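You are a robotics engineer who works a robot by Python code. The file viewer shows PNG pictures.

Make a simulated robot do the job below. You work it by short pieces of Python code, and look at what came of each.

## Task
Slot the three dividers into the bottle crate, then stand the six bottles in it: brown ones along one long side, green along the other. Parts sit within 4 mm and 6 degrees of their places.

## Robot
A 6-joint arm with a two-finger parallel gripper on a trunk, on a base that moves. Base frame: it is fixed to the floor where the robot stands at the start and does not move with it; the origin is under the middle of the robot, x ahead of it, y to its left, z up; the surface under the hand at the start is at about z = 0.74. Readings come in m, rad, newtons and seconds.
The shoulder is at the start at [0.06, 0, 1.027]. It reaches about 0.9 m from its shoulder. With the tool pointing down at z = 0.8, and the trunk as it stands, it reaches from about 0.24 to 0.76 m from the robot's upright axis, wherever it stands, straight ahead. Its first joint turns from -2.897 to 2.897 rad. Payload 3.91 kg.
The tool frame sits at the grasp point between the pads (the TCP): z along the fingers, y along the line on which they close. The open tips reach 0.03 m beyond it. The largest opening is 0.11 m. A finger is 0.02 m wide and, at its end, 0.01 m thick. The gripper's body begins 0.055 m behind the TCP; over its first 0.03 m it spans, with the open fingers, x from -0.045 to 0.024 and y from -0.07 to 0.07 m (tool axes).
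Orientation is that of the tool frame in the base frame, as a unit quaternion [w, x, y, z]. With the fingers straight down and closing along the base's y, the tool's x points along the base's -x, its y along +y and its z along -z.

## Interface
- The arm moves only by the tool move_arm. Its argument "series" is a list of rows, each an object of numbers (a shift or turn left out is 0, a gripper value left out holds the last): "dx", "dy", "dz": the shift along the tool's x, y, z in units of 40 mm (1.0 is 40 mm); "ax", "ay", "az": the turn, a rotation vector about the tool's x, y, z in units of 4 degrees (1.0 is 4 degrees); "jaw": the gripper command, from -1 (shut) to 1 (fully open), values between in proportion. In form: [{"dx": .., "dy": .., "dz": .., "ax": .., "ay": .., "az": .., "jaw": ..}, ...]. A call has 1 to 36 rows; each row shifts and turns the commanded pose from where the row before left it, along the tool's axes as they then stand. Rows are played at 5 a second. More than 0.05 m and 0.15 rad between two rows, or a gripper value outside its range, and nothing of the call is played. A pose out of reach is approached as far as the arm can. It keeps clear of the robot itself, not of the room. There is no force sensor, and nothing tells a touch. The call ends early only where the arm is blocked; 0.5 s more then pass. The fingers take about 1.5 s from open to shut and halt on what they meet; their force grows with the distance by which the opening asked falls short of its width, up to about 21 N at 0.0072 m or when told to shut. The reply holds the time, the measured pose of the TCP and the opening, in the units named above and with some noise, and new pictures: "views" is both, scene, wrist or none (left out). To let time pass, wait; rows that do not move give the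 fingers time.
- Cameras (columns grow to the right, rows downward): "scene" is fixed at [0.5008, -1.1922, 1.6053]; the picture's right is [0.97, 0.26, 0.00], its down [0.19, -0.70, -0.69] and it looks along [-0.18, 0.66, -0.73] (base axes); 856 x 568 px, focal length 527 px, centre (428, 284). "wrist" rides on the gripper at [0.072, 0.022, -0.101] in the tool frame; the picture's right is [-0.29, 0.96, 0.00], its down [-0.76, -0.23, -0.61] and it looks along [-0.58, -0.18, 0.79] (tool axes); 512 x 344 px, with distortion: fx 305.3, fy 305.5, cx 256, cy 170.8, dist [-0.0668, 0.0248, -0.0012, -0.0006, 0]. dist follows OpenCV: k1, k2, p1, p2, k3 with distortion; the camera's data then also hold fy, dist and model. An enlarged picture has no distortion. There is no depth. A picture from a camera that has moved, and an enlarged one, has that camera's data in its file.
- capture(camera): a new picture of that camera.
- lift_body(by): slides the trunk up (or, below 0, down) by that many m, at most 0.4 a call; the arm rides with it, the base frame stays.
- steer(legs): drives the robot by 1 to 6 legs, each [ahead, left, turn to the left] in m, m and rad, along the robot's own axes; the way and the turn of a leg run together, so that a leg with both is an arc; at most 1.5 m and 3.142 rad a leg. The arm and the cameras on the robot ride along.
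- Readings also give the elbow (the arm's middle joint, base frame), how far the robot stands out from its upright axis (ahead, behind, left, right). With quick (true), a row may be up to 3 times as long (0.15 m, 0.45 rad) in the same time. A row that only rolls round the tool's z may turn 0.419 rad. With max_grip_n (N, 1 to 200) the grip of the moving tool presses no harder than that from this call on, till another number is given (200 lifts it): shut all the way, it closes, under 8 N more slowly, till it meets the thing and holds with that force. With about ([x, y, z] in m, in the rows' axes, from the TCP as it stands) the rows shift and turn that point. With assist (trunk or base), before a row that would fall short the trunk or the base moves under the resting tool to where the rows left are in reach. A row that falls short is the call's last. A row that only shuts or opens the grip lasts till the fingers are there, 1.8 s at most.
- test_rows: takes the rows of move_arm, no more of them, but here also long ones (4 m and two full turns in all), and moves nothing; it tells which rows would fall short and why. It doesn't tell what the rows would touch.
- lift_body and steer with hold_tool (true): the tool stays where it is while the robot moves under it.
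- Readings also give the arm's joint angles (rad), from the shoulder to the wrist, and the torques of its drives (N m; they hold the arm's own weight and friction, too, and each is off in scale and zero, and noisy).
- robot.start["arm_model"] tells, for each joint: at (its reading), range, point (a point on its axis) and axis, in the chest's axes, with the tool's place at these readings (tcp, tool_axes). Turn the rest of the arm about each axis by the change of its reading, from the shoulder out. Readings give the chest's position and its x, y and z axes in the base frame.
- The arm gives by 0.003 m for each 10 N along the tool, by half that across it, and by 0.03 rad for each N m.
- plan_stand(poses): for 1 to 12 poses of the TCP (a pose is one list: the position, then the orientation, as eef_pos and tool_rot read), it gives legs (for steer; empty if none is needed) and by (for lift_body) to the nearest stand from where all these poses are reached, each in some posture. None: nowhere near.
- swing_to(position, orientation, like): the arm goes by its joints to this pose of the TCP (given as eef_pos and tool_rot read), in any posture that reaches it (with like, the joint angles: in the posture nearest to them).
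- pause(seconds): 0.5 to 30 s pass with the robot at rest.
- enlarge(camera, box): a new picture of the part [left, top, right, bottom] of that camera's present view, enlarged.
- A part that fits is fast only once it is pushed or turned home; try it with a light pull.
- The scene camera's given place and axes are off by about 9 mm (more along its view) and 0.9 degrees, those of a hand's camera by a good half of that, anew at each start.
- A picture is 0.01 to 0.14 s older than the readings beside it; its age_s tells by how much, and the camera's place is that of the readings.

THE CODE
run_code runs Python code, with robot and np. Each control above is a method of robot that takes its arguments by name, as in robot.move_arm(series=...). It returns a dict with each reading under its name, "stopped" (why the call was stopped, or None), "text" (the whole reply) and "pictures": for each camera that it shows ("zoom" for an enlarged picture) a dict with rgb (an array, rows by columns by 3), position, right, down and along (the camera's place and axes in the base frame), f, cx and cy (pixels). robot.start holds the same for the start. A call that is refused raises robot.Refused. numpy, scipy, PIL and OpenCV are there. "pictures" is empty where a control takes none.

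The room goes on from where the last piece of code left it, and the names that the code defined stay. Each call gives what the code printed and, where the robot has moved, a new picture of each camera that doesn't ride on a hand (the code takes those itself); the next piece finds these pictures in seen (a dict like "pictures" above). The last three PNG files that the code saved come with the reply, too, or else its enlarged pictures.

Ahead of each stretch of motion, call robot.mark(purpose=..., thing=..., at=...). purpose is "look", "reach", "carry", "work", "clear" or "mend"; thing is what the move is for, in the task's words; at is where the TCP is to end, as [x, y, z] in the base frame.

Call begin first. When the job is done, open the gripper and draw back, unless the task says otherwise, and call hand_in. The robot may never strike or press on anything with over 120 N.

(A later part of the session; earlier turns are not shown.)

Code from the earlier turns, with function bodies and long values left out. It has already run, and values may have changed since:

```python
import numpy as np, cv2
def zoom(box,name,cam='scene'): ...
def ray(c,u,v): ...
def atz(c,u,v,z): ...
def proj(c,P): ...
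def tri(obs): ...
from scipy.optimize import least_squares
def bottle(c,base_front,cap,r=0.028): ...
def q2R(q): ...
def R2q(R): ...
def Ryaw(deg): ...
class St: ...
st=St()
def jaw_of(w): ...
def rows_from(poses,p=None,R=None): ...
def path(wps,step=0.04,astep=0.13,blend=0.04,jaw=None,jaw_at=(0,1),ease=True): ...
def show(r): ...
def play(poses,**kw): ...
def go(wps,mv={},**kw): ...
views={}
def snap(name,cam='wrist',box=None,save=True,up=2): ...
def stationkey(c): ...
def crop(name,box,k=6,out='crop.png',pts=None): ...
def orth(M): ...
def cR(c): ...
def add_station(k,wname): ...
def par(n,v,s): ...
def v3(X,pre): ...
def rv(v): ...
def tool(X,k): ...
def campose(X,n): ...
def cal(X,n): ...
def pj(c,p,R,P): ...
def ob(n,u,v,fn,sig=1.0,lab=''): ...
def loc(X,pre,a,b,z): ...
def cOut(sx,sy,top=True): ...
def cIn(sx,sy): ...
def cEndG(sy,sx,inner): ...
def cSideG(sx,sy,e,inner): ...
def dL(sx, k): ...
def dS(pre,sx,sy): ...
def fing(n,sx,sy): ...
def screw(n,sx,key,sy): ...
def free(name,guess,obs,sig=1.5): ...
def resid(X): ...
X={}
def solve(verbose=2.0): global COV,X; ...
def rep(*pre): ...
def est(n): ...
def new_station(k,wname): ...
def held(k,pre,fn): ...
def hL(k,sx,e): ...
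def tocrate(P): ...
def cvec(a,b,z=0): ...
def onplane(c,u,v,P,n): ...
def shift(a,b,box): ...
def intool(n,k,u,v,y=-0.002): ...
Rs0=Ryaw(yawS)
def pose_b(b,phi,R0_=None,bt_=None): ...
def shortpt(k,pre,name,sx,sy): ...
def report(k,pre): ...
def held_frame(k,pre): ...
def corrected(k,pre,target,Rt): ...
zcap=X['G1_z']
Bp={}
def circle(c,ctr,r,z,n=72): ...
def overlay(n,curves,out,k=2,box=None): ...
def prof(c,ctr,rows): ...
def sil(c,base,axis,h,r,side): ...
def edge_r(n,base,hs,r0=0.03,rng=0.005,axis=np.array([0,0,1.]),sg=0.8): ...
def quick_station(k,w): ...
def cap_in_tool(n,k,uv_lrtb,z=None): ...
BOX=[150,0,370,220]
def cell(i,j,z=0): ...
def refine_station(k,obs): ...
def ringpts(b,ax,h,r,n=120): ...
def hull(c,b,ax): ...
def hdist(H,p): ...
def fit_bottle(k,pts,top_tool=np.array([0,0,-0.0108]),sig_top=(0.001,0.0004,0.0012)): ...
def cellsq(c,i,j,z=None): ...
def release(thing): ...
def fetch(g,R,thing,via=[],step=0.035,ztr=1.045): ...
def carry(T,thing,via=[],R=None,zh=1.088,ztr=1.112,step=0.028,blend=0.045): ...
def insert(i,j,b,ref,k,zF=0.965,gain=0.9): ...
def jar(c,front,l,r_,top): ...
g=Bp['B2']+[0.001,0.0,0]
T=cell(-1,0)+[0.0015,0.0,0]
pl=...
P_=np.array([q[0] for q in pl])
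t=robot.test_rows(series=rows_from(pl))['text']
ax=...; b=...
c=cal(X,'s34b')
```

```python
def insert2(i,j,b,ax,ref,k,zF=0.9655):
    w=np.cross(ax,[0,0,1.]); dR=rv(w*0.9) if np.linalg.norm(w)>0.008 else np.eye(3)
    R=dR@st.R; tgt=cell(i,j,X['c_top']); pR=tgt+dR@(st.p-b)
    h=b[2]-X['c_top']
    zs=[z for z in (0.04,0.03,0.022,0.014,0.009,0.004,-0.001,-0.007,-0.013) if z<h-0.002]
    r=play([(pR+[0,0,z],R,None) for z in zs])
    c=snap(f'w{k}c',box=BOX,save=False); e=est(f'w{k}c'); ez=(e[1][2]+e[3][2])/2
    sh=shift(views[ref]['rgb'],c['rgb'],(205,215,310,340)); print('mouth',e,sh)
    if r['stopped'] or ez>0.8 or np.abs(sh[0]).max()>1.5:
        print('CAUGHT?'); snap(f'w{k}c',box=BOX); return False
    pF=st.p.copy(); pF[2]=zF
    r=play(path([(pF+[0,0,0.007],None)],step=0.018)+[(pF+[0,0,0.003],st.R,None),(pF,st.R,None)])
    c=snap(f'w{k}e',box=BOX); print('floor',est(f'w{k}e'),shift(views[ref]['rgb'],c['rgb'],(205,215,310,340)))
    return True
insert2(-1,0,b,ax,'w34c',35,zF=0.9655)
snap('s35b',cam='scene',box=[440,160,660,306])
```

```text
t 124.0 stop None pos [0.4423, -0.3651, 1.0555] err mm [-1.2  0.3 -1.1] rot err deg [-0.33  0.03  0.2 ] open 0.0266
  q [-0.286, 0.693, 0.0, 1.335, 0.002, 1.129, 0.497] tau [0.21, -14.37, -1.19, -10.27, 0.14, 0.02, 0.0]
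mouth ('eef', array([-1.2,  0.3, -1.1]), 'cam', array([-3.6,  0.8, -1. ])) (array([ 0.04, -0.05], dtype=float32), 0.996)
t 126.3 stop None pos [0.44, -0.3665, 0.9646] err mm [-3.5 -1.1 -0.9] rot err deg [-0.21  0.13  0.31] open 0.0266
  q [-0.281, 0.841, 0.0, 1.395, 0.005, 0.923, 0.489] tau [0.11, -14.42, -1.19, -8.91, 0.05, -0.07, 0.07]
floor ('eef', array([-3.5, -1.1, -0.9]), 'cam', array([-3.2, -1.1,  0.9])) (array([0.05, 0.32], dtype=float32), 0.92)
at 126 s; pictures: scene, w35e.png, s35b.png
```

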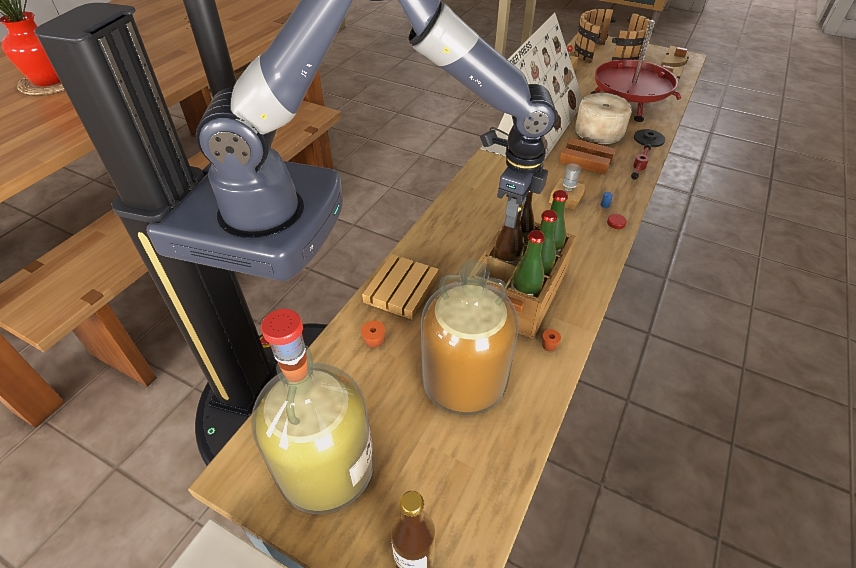

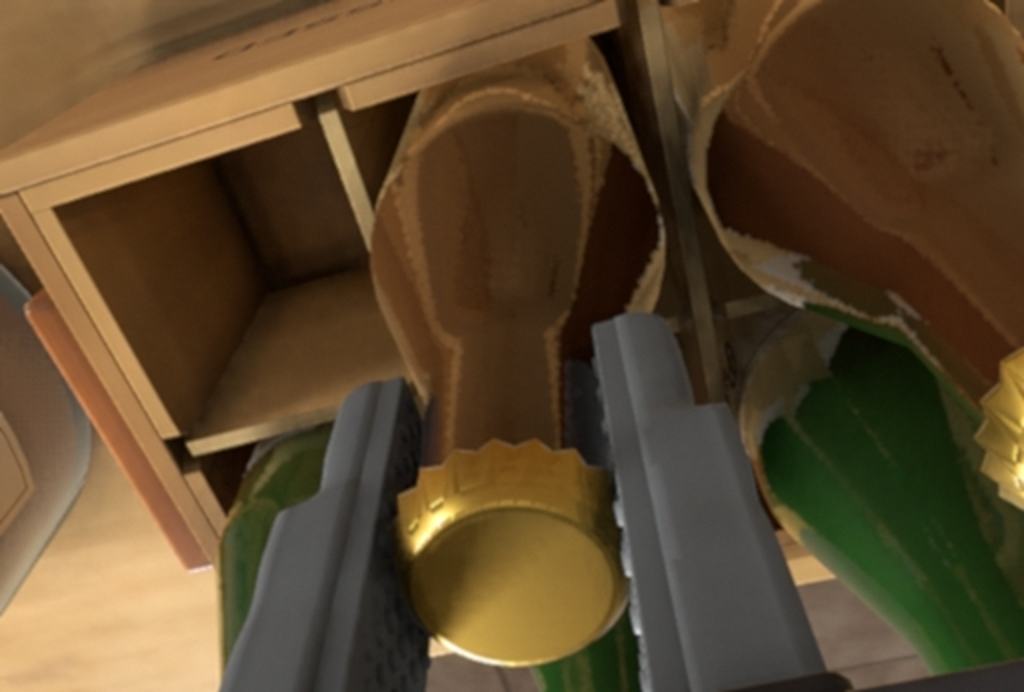

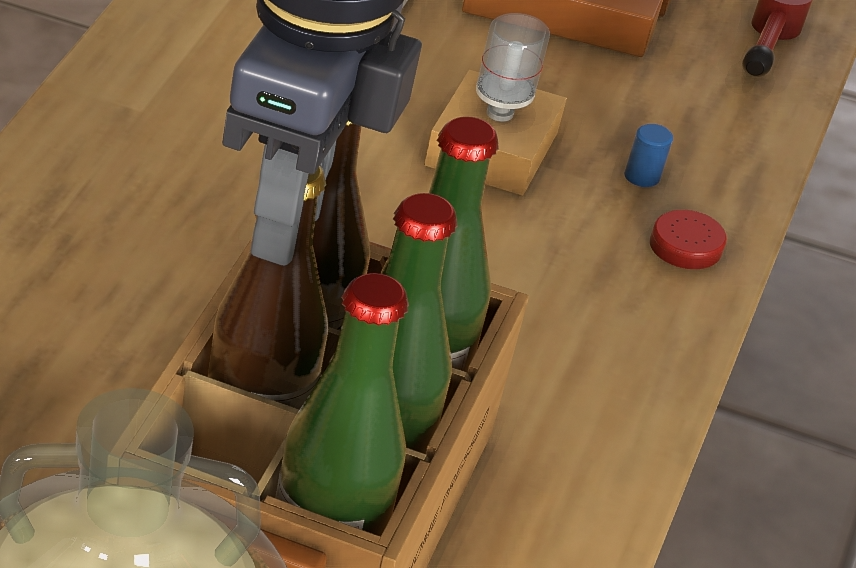

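```python
g=np.array([0.4095,-0.9628,0.9545])
p0=st.p+[0,0,0.002]
sv=st.p.copy(); st.p=p0
pl=path([(np.r_[p0[:2],1.075],None),([0.432,-0.54,1.12],Rs0),([0.42,-0.74,1.12],None),(np.r_[g[:2],1.04],None),(g,None)],step=0.04,blend=0.04)
st.p=sv
t=robot.test_rows(series=rows_from(pl))['text']; print(len(pl),t); assert t.startswith('every row')
release('brown bottle')
robot.mark(purpose='reach',thing='brown bottle',at=g.tolist())
r=play(pl+[(g,Rs0,None),(g,Rs0,-1.0)])
snap('w36c',box=BOX);print(est('w36c'))
```

```text
23 every row is in reach
t 127.0 stop None pos [0.4409, -0.3658, 0.9664] err mm [-2.6 -0.4 -1.1] rot err deg [-0.21  0.13  0.31] open 0.0502
  q [-0.284, 0.838, 0.0, 1.393, 0.002, 0.927, 0.494] tau [0.04, -12.68, -1.14, -6.91, 0.13, -0.03, 0.03]
t 133.5 stop None pos [0.4118, -0.965, 0.9533] err mm [ 2.3 -2.2 -1.2] rot err deg [-0.22  0.14  0.31] open 0.0272
  q [0.799, 1.197, 0.0, 0.705, -0.005, 1.236, -0.588] tau [-0.43, -16.61, -1.15, -9.45, 0.23, 0.07, 0.09]
('eef', array([ 2.3, -2.2, -1.2]), 'cam', array([ 0.4, -0.2, -0.6]))
at 133 s; pictures: scene, w36c.png
```

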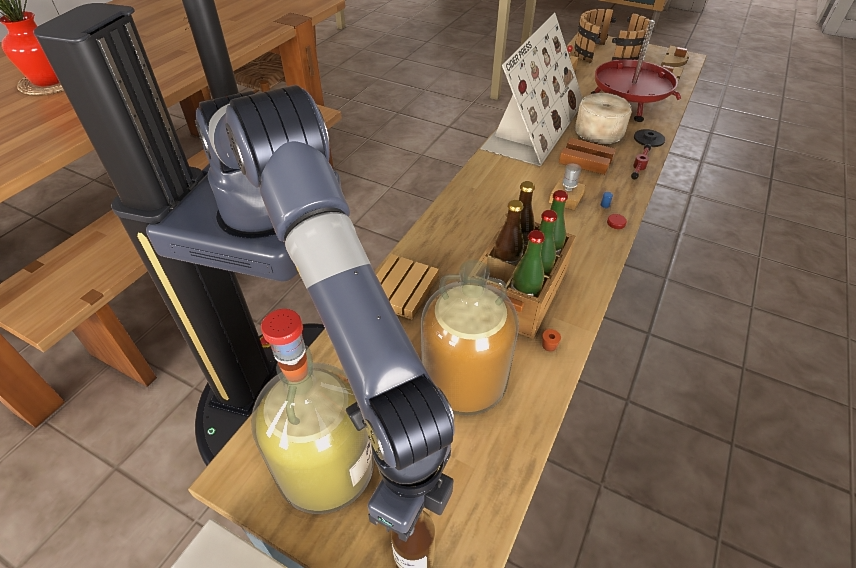

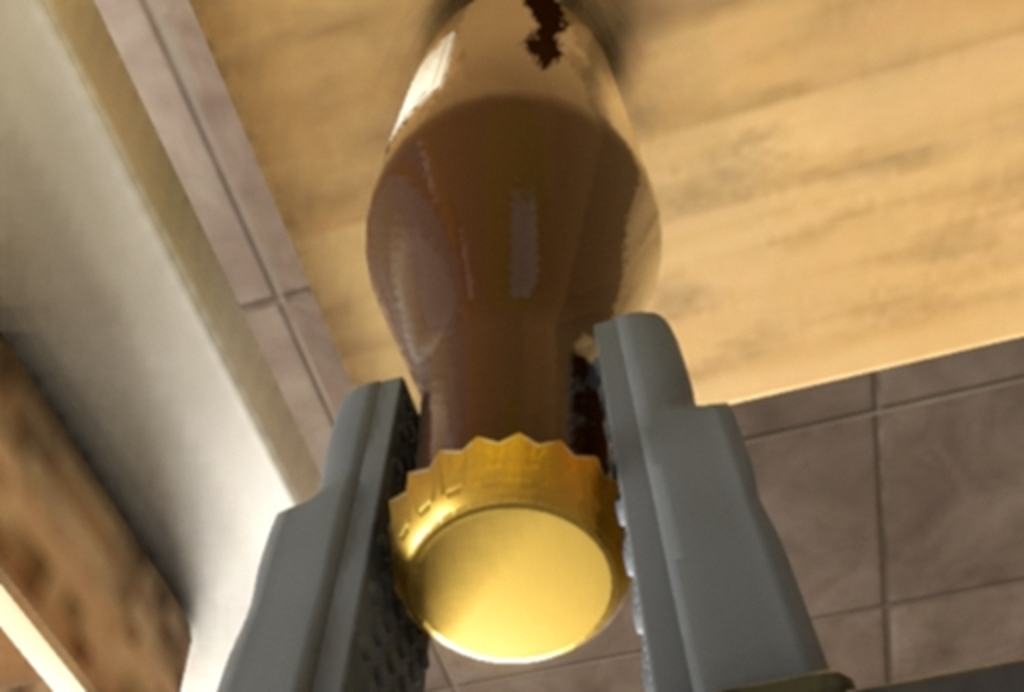

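```python
quick_station(33,'w33c'); c=cal(X,'w33c')
J=[]
for pts,g0 in (([(0,272),(90,258),(200,290),(280,345),(333,420)],(0.215,-0.86)),([(752,465),(830,421),(920,405),(1010,420)],(0.412,-0.63))):
    Q=np.array([atz(c,u/2,v/2,0.747)[:2] for u,v in pts])
    s=least_squares(lambda x:np.linalg.norm(Q-x,axis=1)-0.085,g0); print(s.x,np.round(s.fun*1000,1)); J.append(s.x)
T=cell(-1,-1)+[0.002,0.0,0]
mid=(J[0]+J[1])/2; u=(J[1]-J[0])/np.linalg.norm(J[1]-J[0]); n_=np.array([-u[1],u[0]])
pl=path([(g+[0,0,0.075],None),(np.r_[mid-n_*0.11,1.135],None),(np.r_[mid+n_*0.085,1.15],None),([0.265,-0.54,1.14],None),(loc(X,'c_',-0.11,-0.085,1.115),None),(np.r_[T[:2],1.113],None),(np.r_[T[:2],1.088],None)],step=0.031,blend=0.05)
P_=np.array([q[0] for q in pl]); print(len(pl),mid,[np.linalg.norm(P_[:,:2]-j,axis=1).min()-0.115 for j in J])
assert min(np.linalg.norm(P_[:,:2]-j,axis=1).min()-0.115 for j in J)>0.028
t=robot.test_rows(series=rows_from(pl))['text']; assert t.startswith('every row'),t
robot.mark(purpose='carry',thing='brown bottle',at=[T[0],T[1],0.965])
r=play(pl)
snap('w37',save=False);print(est('w37'));snap('w37c',box=BOX);snap('s37b',cam='scene',box=[430,170,650,316])
```

```text
[ 0.2255 -0.8687] [-0.8  0.7  0.1  0.2 -0.5]
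[ 0.4152 -0.6307] [-0.6  0.7  0.1 -0.4]
30 [ 0.3204 -0.7497] [np.float64(0.03716143610360596), np.float64(0.03716143610360599)]
t 140.7 stop None pos [0.4264, -0.4319, 1.0881] err mm [-1.8  0.1  0.1] rot err deg [-0.1   0.13  0.31] open 0.0271
  q [-0.159, 0.571, 0.0, 1.422, 0.0, 1.148, 0.37] tau [0.32, -13.04, -1.16, -11.13, 0.11, 0.02, 0.01]
('eef', array([-1.8,  0.1,  0.1]), 'cam', array([-1.3,  1.4,  0.3]))
at 141 s; pictures: scene, w37c.png, s37b.png
```

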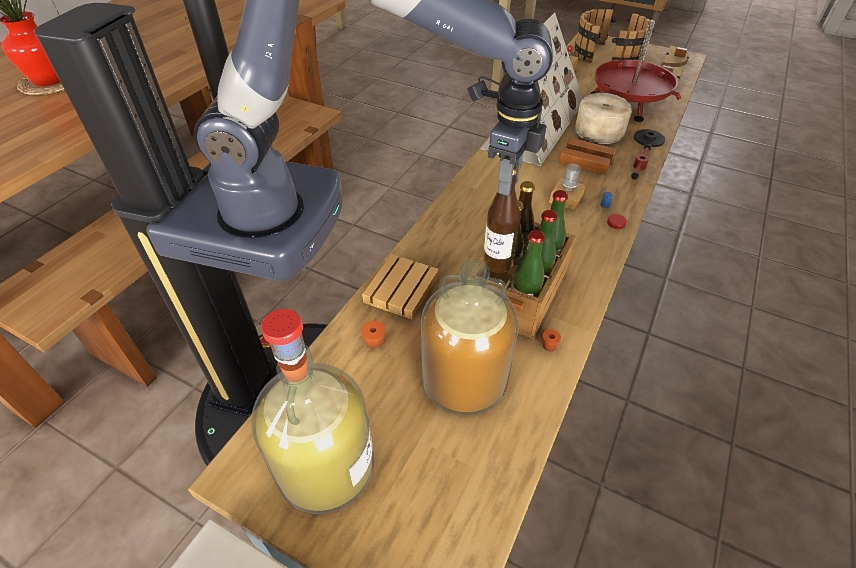

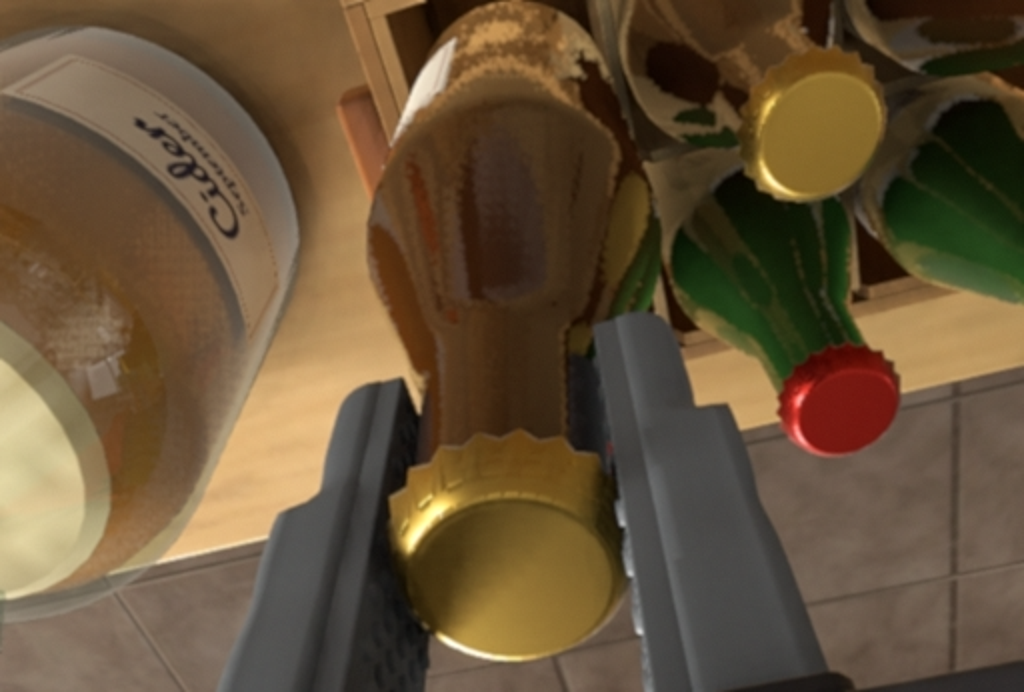

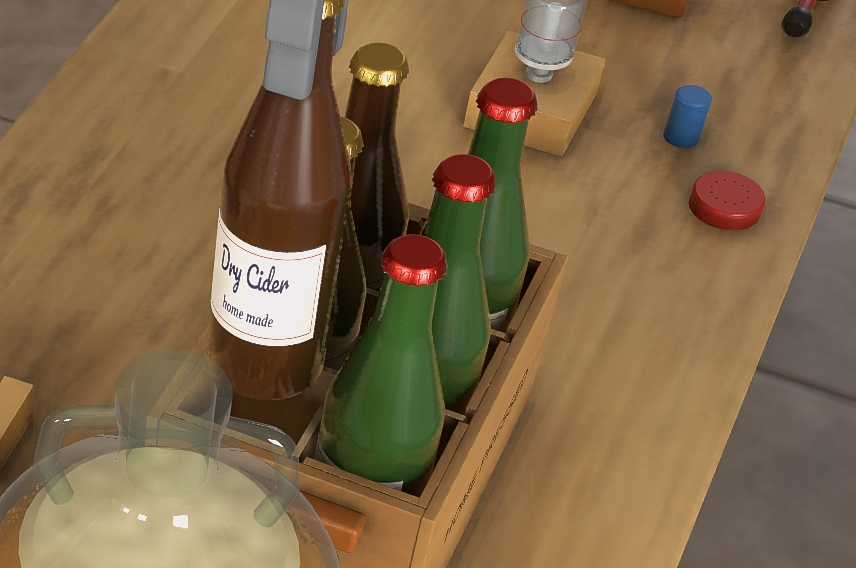

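```python
quick_station(37,'w37')
refine_station(37,[('w37c',386,15,cIn(-1,-1)),('w37c',868,301,cSideG(1,1,1,0)),('w37c',866,288,cSideG(1,1,1,1))])
b,ax=fit_bottle(37,{'w37c':[(512,0),(465,14),(438,40),(560,10),(594,42),(367,245),(662,240),(404,115)],'s37b':[(266,400),(232,391),(209,355),(300,394),(321,373),(211,300),(219,208),(348,185),(340,245),(327,325)]})
c=cal(X,'w37c');overlay('w37c',[hull(c,b,ax),cellsq(c,-1,0),cellsq(c,-1,-1),cellsq(c,1,1)],'ov1.png',k=3,box=(120,0,500,200))
c=cal(X,'s37b');overlay('s37b',[hull(c,b,ax),cellsq(c,-1,-1)],'ov2.png',k=3,box=(130,160,400,480))
```

```text
station 37 [-0.9  0.3  0.2  0.1  0.6  1.3] res [-1.   0.6  0.2 -0.7  0.8 -0.3]
res [-0.2  0.3  0.1  0.4 -0.1  0.3  0.7  0.1 -0.  -0.1 -2.8  0.9  0.4 -0.2 -0.1 -1.2 -0.5 -1.9]
top off [ 2.6 -0.   0.6] foot (crate mm) [-33.3 -66.9  19.7] lean deg [-0.99  0.15]
at 141 s; pictures: ov1.png, ov2.png
```

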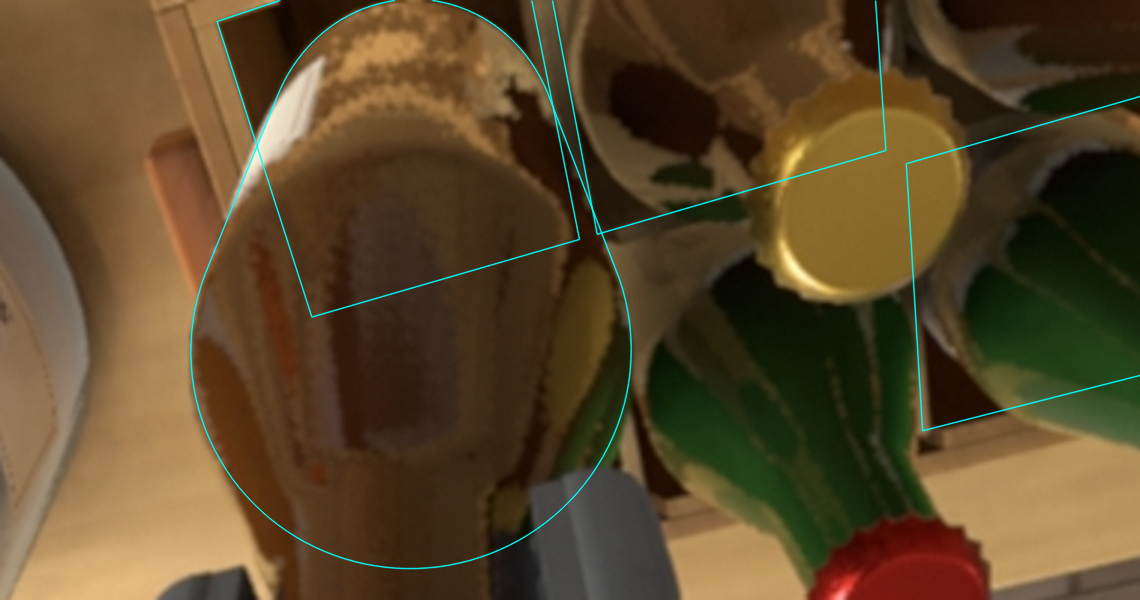

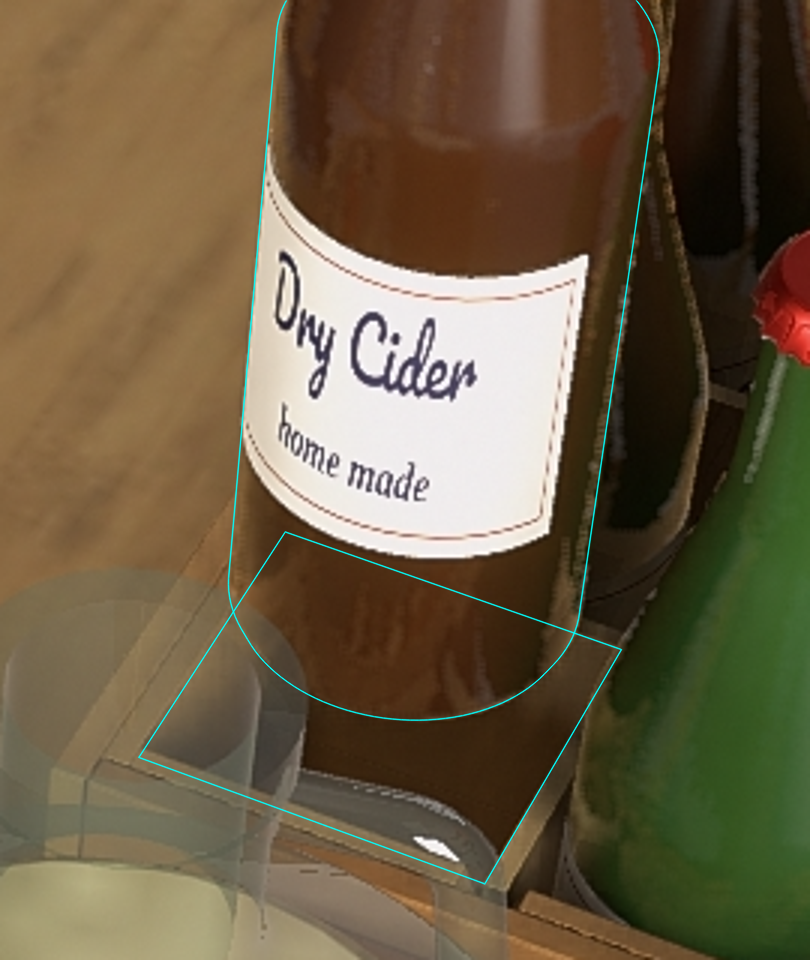

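```python
insert2(-1,-1,b,ax,'w37c',38,zF=0.9645)
snap('s38b',cam='scene',box=[430,170,650,316])
```

```text
t 142.3 stop None pos [0.4301, -0.4352, 1.0541] err mm [-0.5 -1.7 -1.2] rot err deg [-0.13  0.14  0.2 ] open 0.0271
  q [-0.15, 0.634, 0.0, 1.44, 0.007, 1.086, 0.358] tau [-0.19, -13.15, -1.07, -10.53, 0.15, 0.05, 0.05]
mouth ('eef', array([-0.5, -1.7, -1.2]), 'cam', array([-1. , -0.3, -1.1])) (array([-0.07,  0.01], dtype=float32), 0.994)
t 144.4 stop None pos [0.4287, -0.4331, 0.9643] err mm [-1.9  0.4 -0.2] rot err deg [-0.03  0.02  0.19] open 0.0271
  q [-0.15, 0.789, 0.0, 1.501, 0.009, 0.866, 0.356] tau [-0.19, -13.39, -1.1, -7.19, 0.08, -0.06, 0.03]
floor ('eef', array([-1.9,  0.4, -0.2]), 'cam', array([-2.3,  0.1,  0.2])) (array([-0.61, -0.16], dtype=float32), 0.92)
at 144 s; pictures: scene, w38e.png, s38b.png
```

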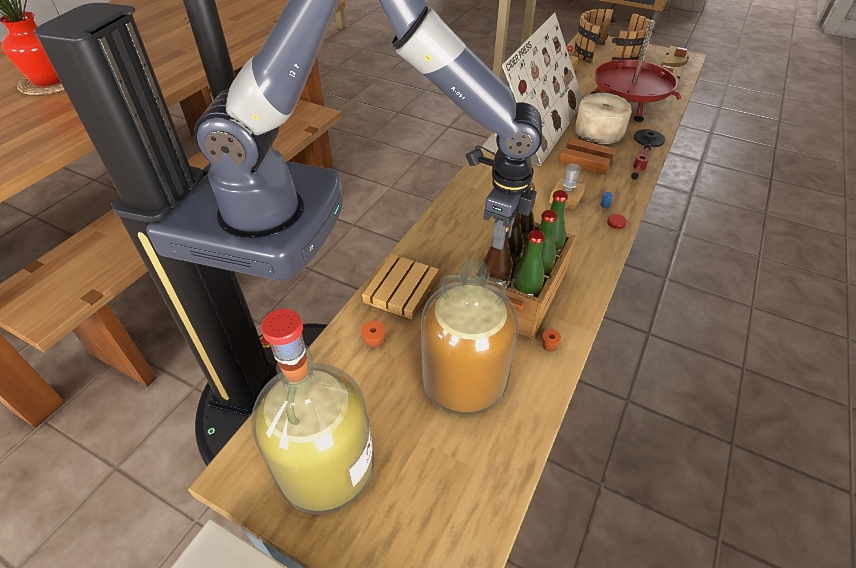

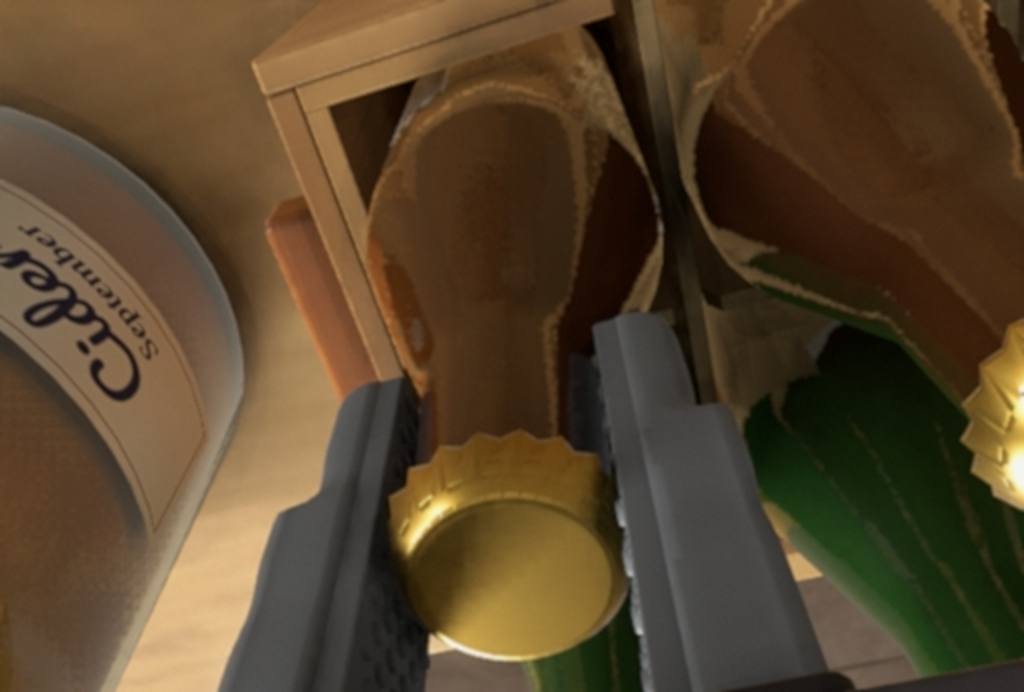

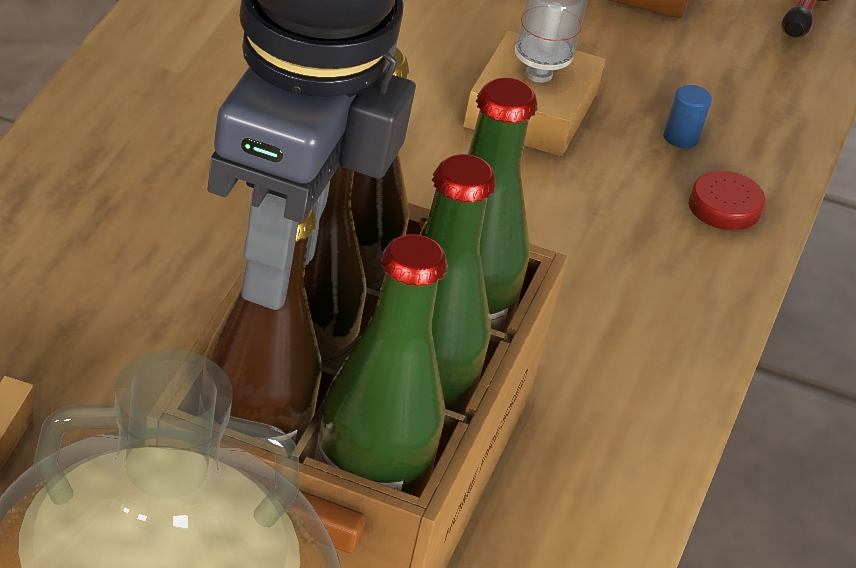

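```python
E=np.array([0.35,-0.385,1.15])
robot.mark(purpose='clear',thing='brown bottle',at=E.tolist())
p=st.p+[0,0,0.002]
pl0=[(p,st.R,jaw_of(0.034)),(p,st.R,jaw_of(0.05))]
st.jaw=jaw_of(0.05)
pl=path([(p+[0,0,0.10],None),(E,Rs0)],step=0.03,blend=0.035,jaw=1.0,jaw_at=(0.35,1.0))
r=play(pl0+pl)
snap('w39');c=snap('s39b',cam='scene',box=[430,170,650,316])
quick_station(39,'w39'); c=cal(X,'s39b')
overlay('s39b',[circle(c,cell(i,j),0.0117,zcap+0.0105) for i in(-1,1) for j in(-1,0,1)],'ov1.png',k=2,box=(150,20,620,560))
```

```text
t 147.4 stop None pos [0.3468, -0.3849, 1.1491] err mm [-3.2  0.1 -0.9] rot err deg [-0.2   0.25  0.19] open 0.1094
  q [-0.309, 0.337, 0.0, 1.56, 0.0, 1.248, 0.518] tau [0.28, -7.91, -1.17, -9.47, 0.21, 0.03, 0.0]
at 147 s; pictures: scene, w39.png, s39b.png, ov1.png
```

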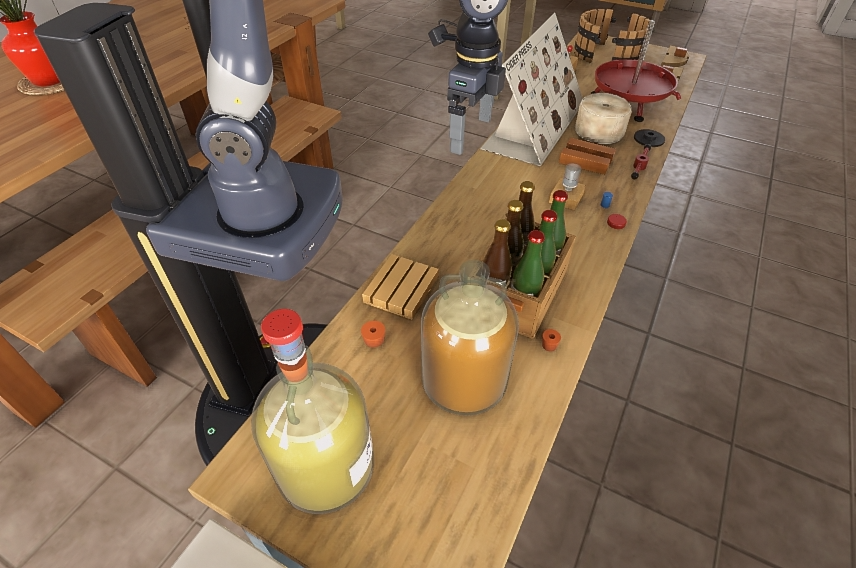

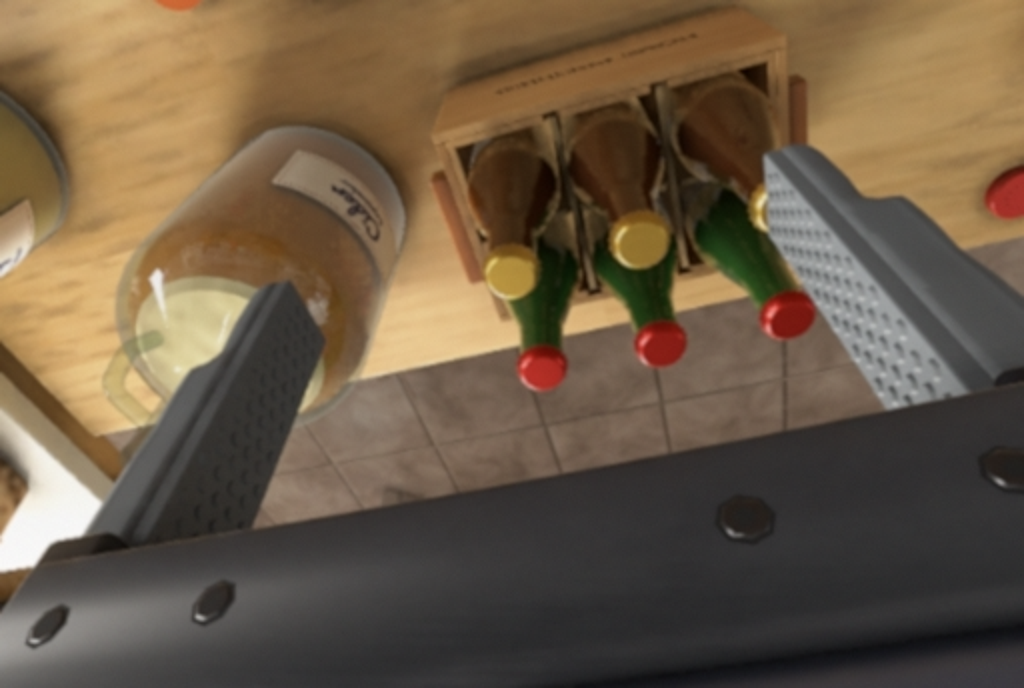

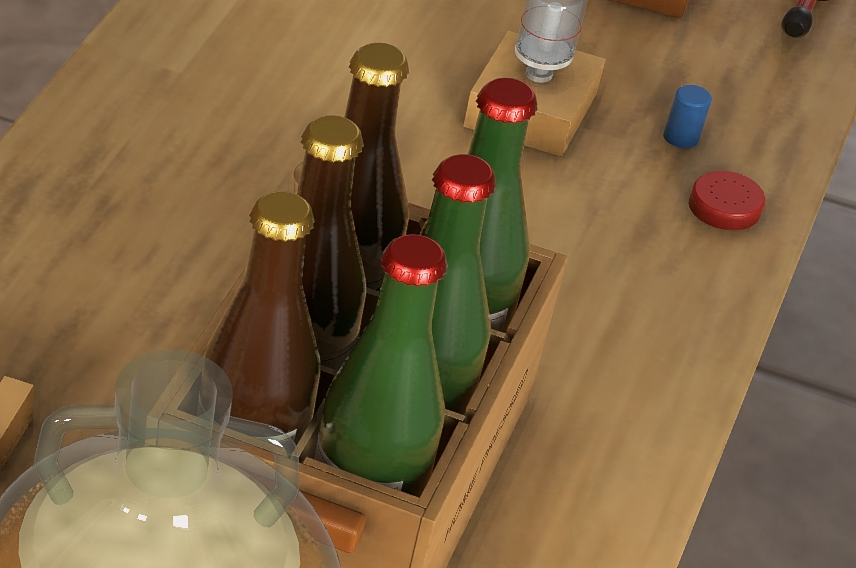

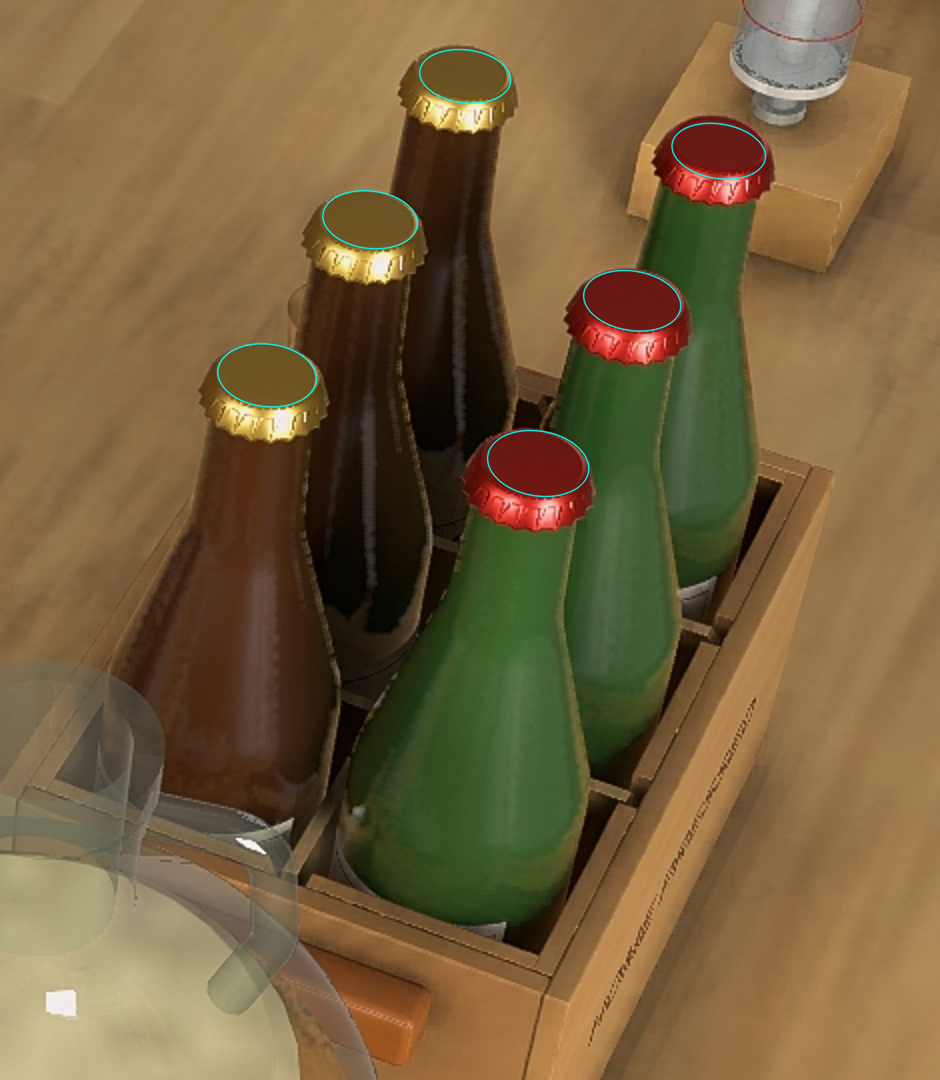

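Request:
hand_in()

```text
Handed in.
```

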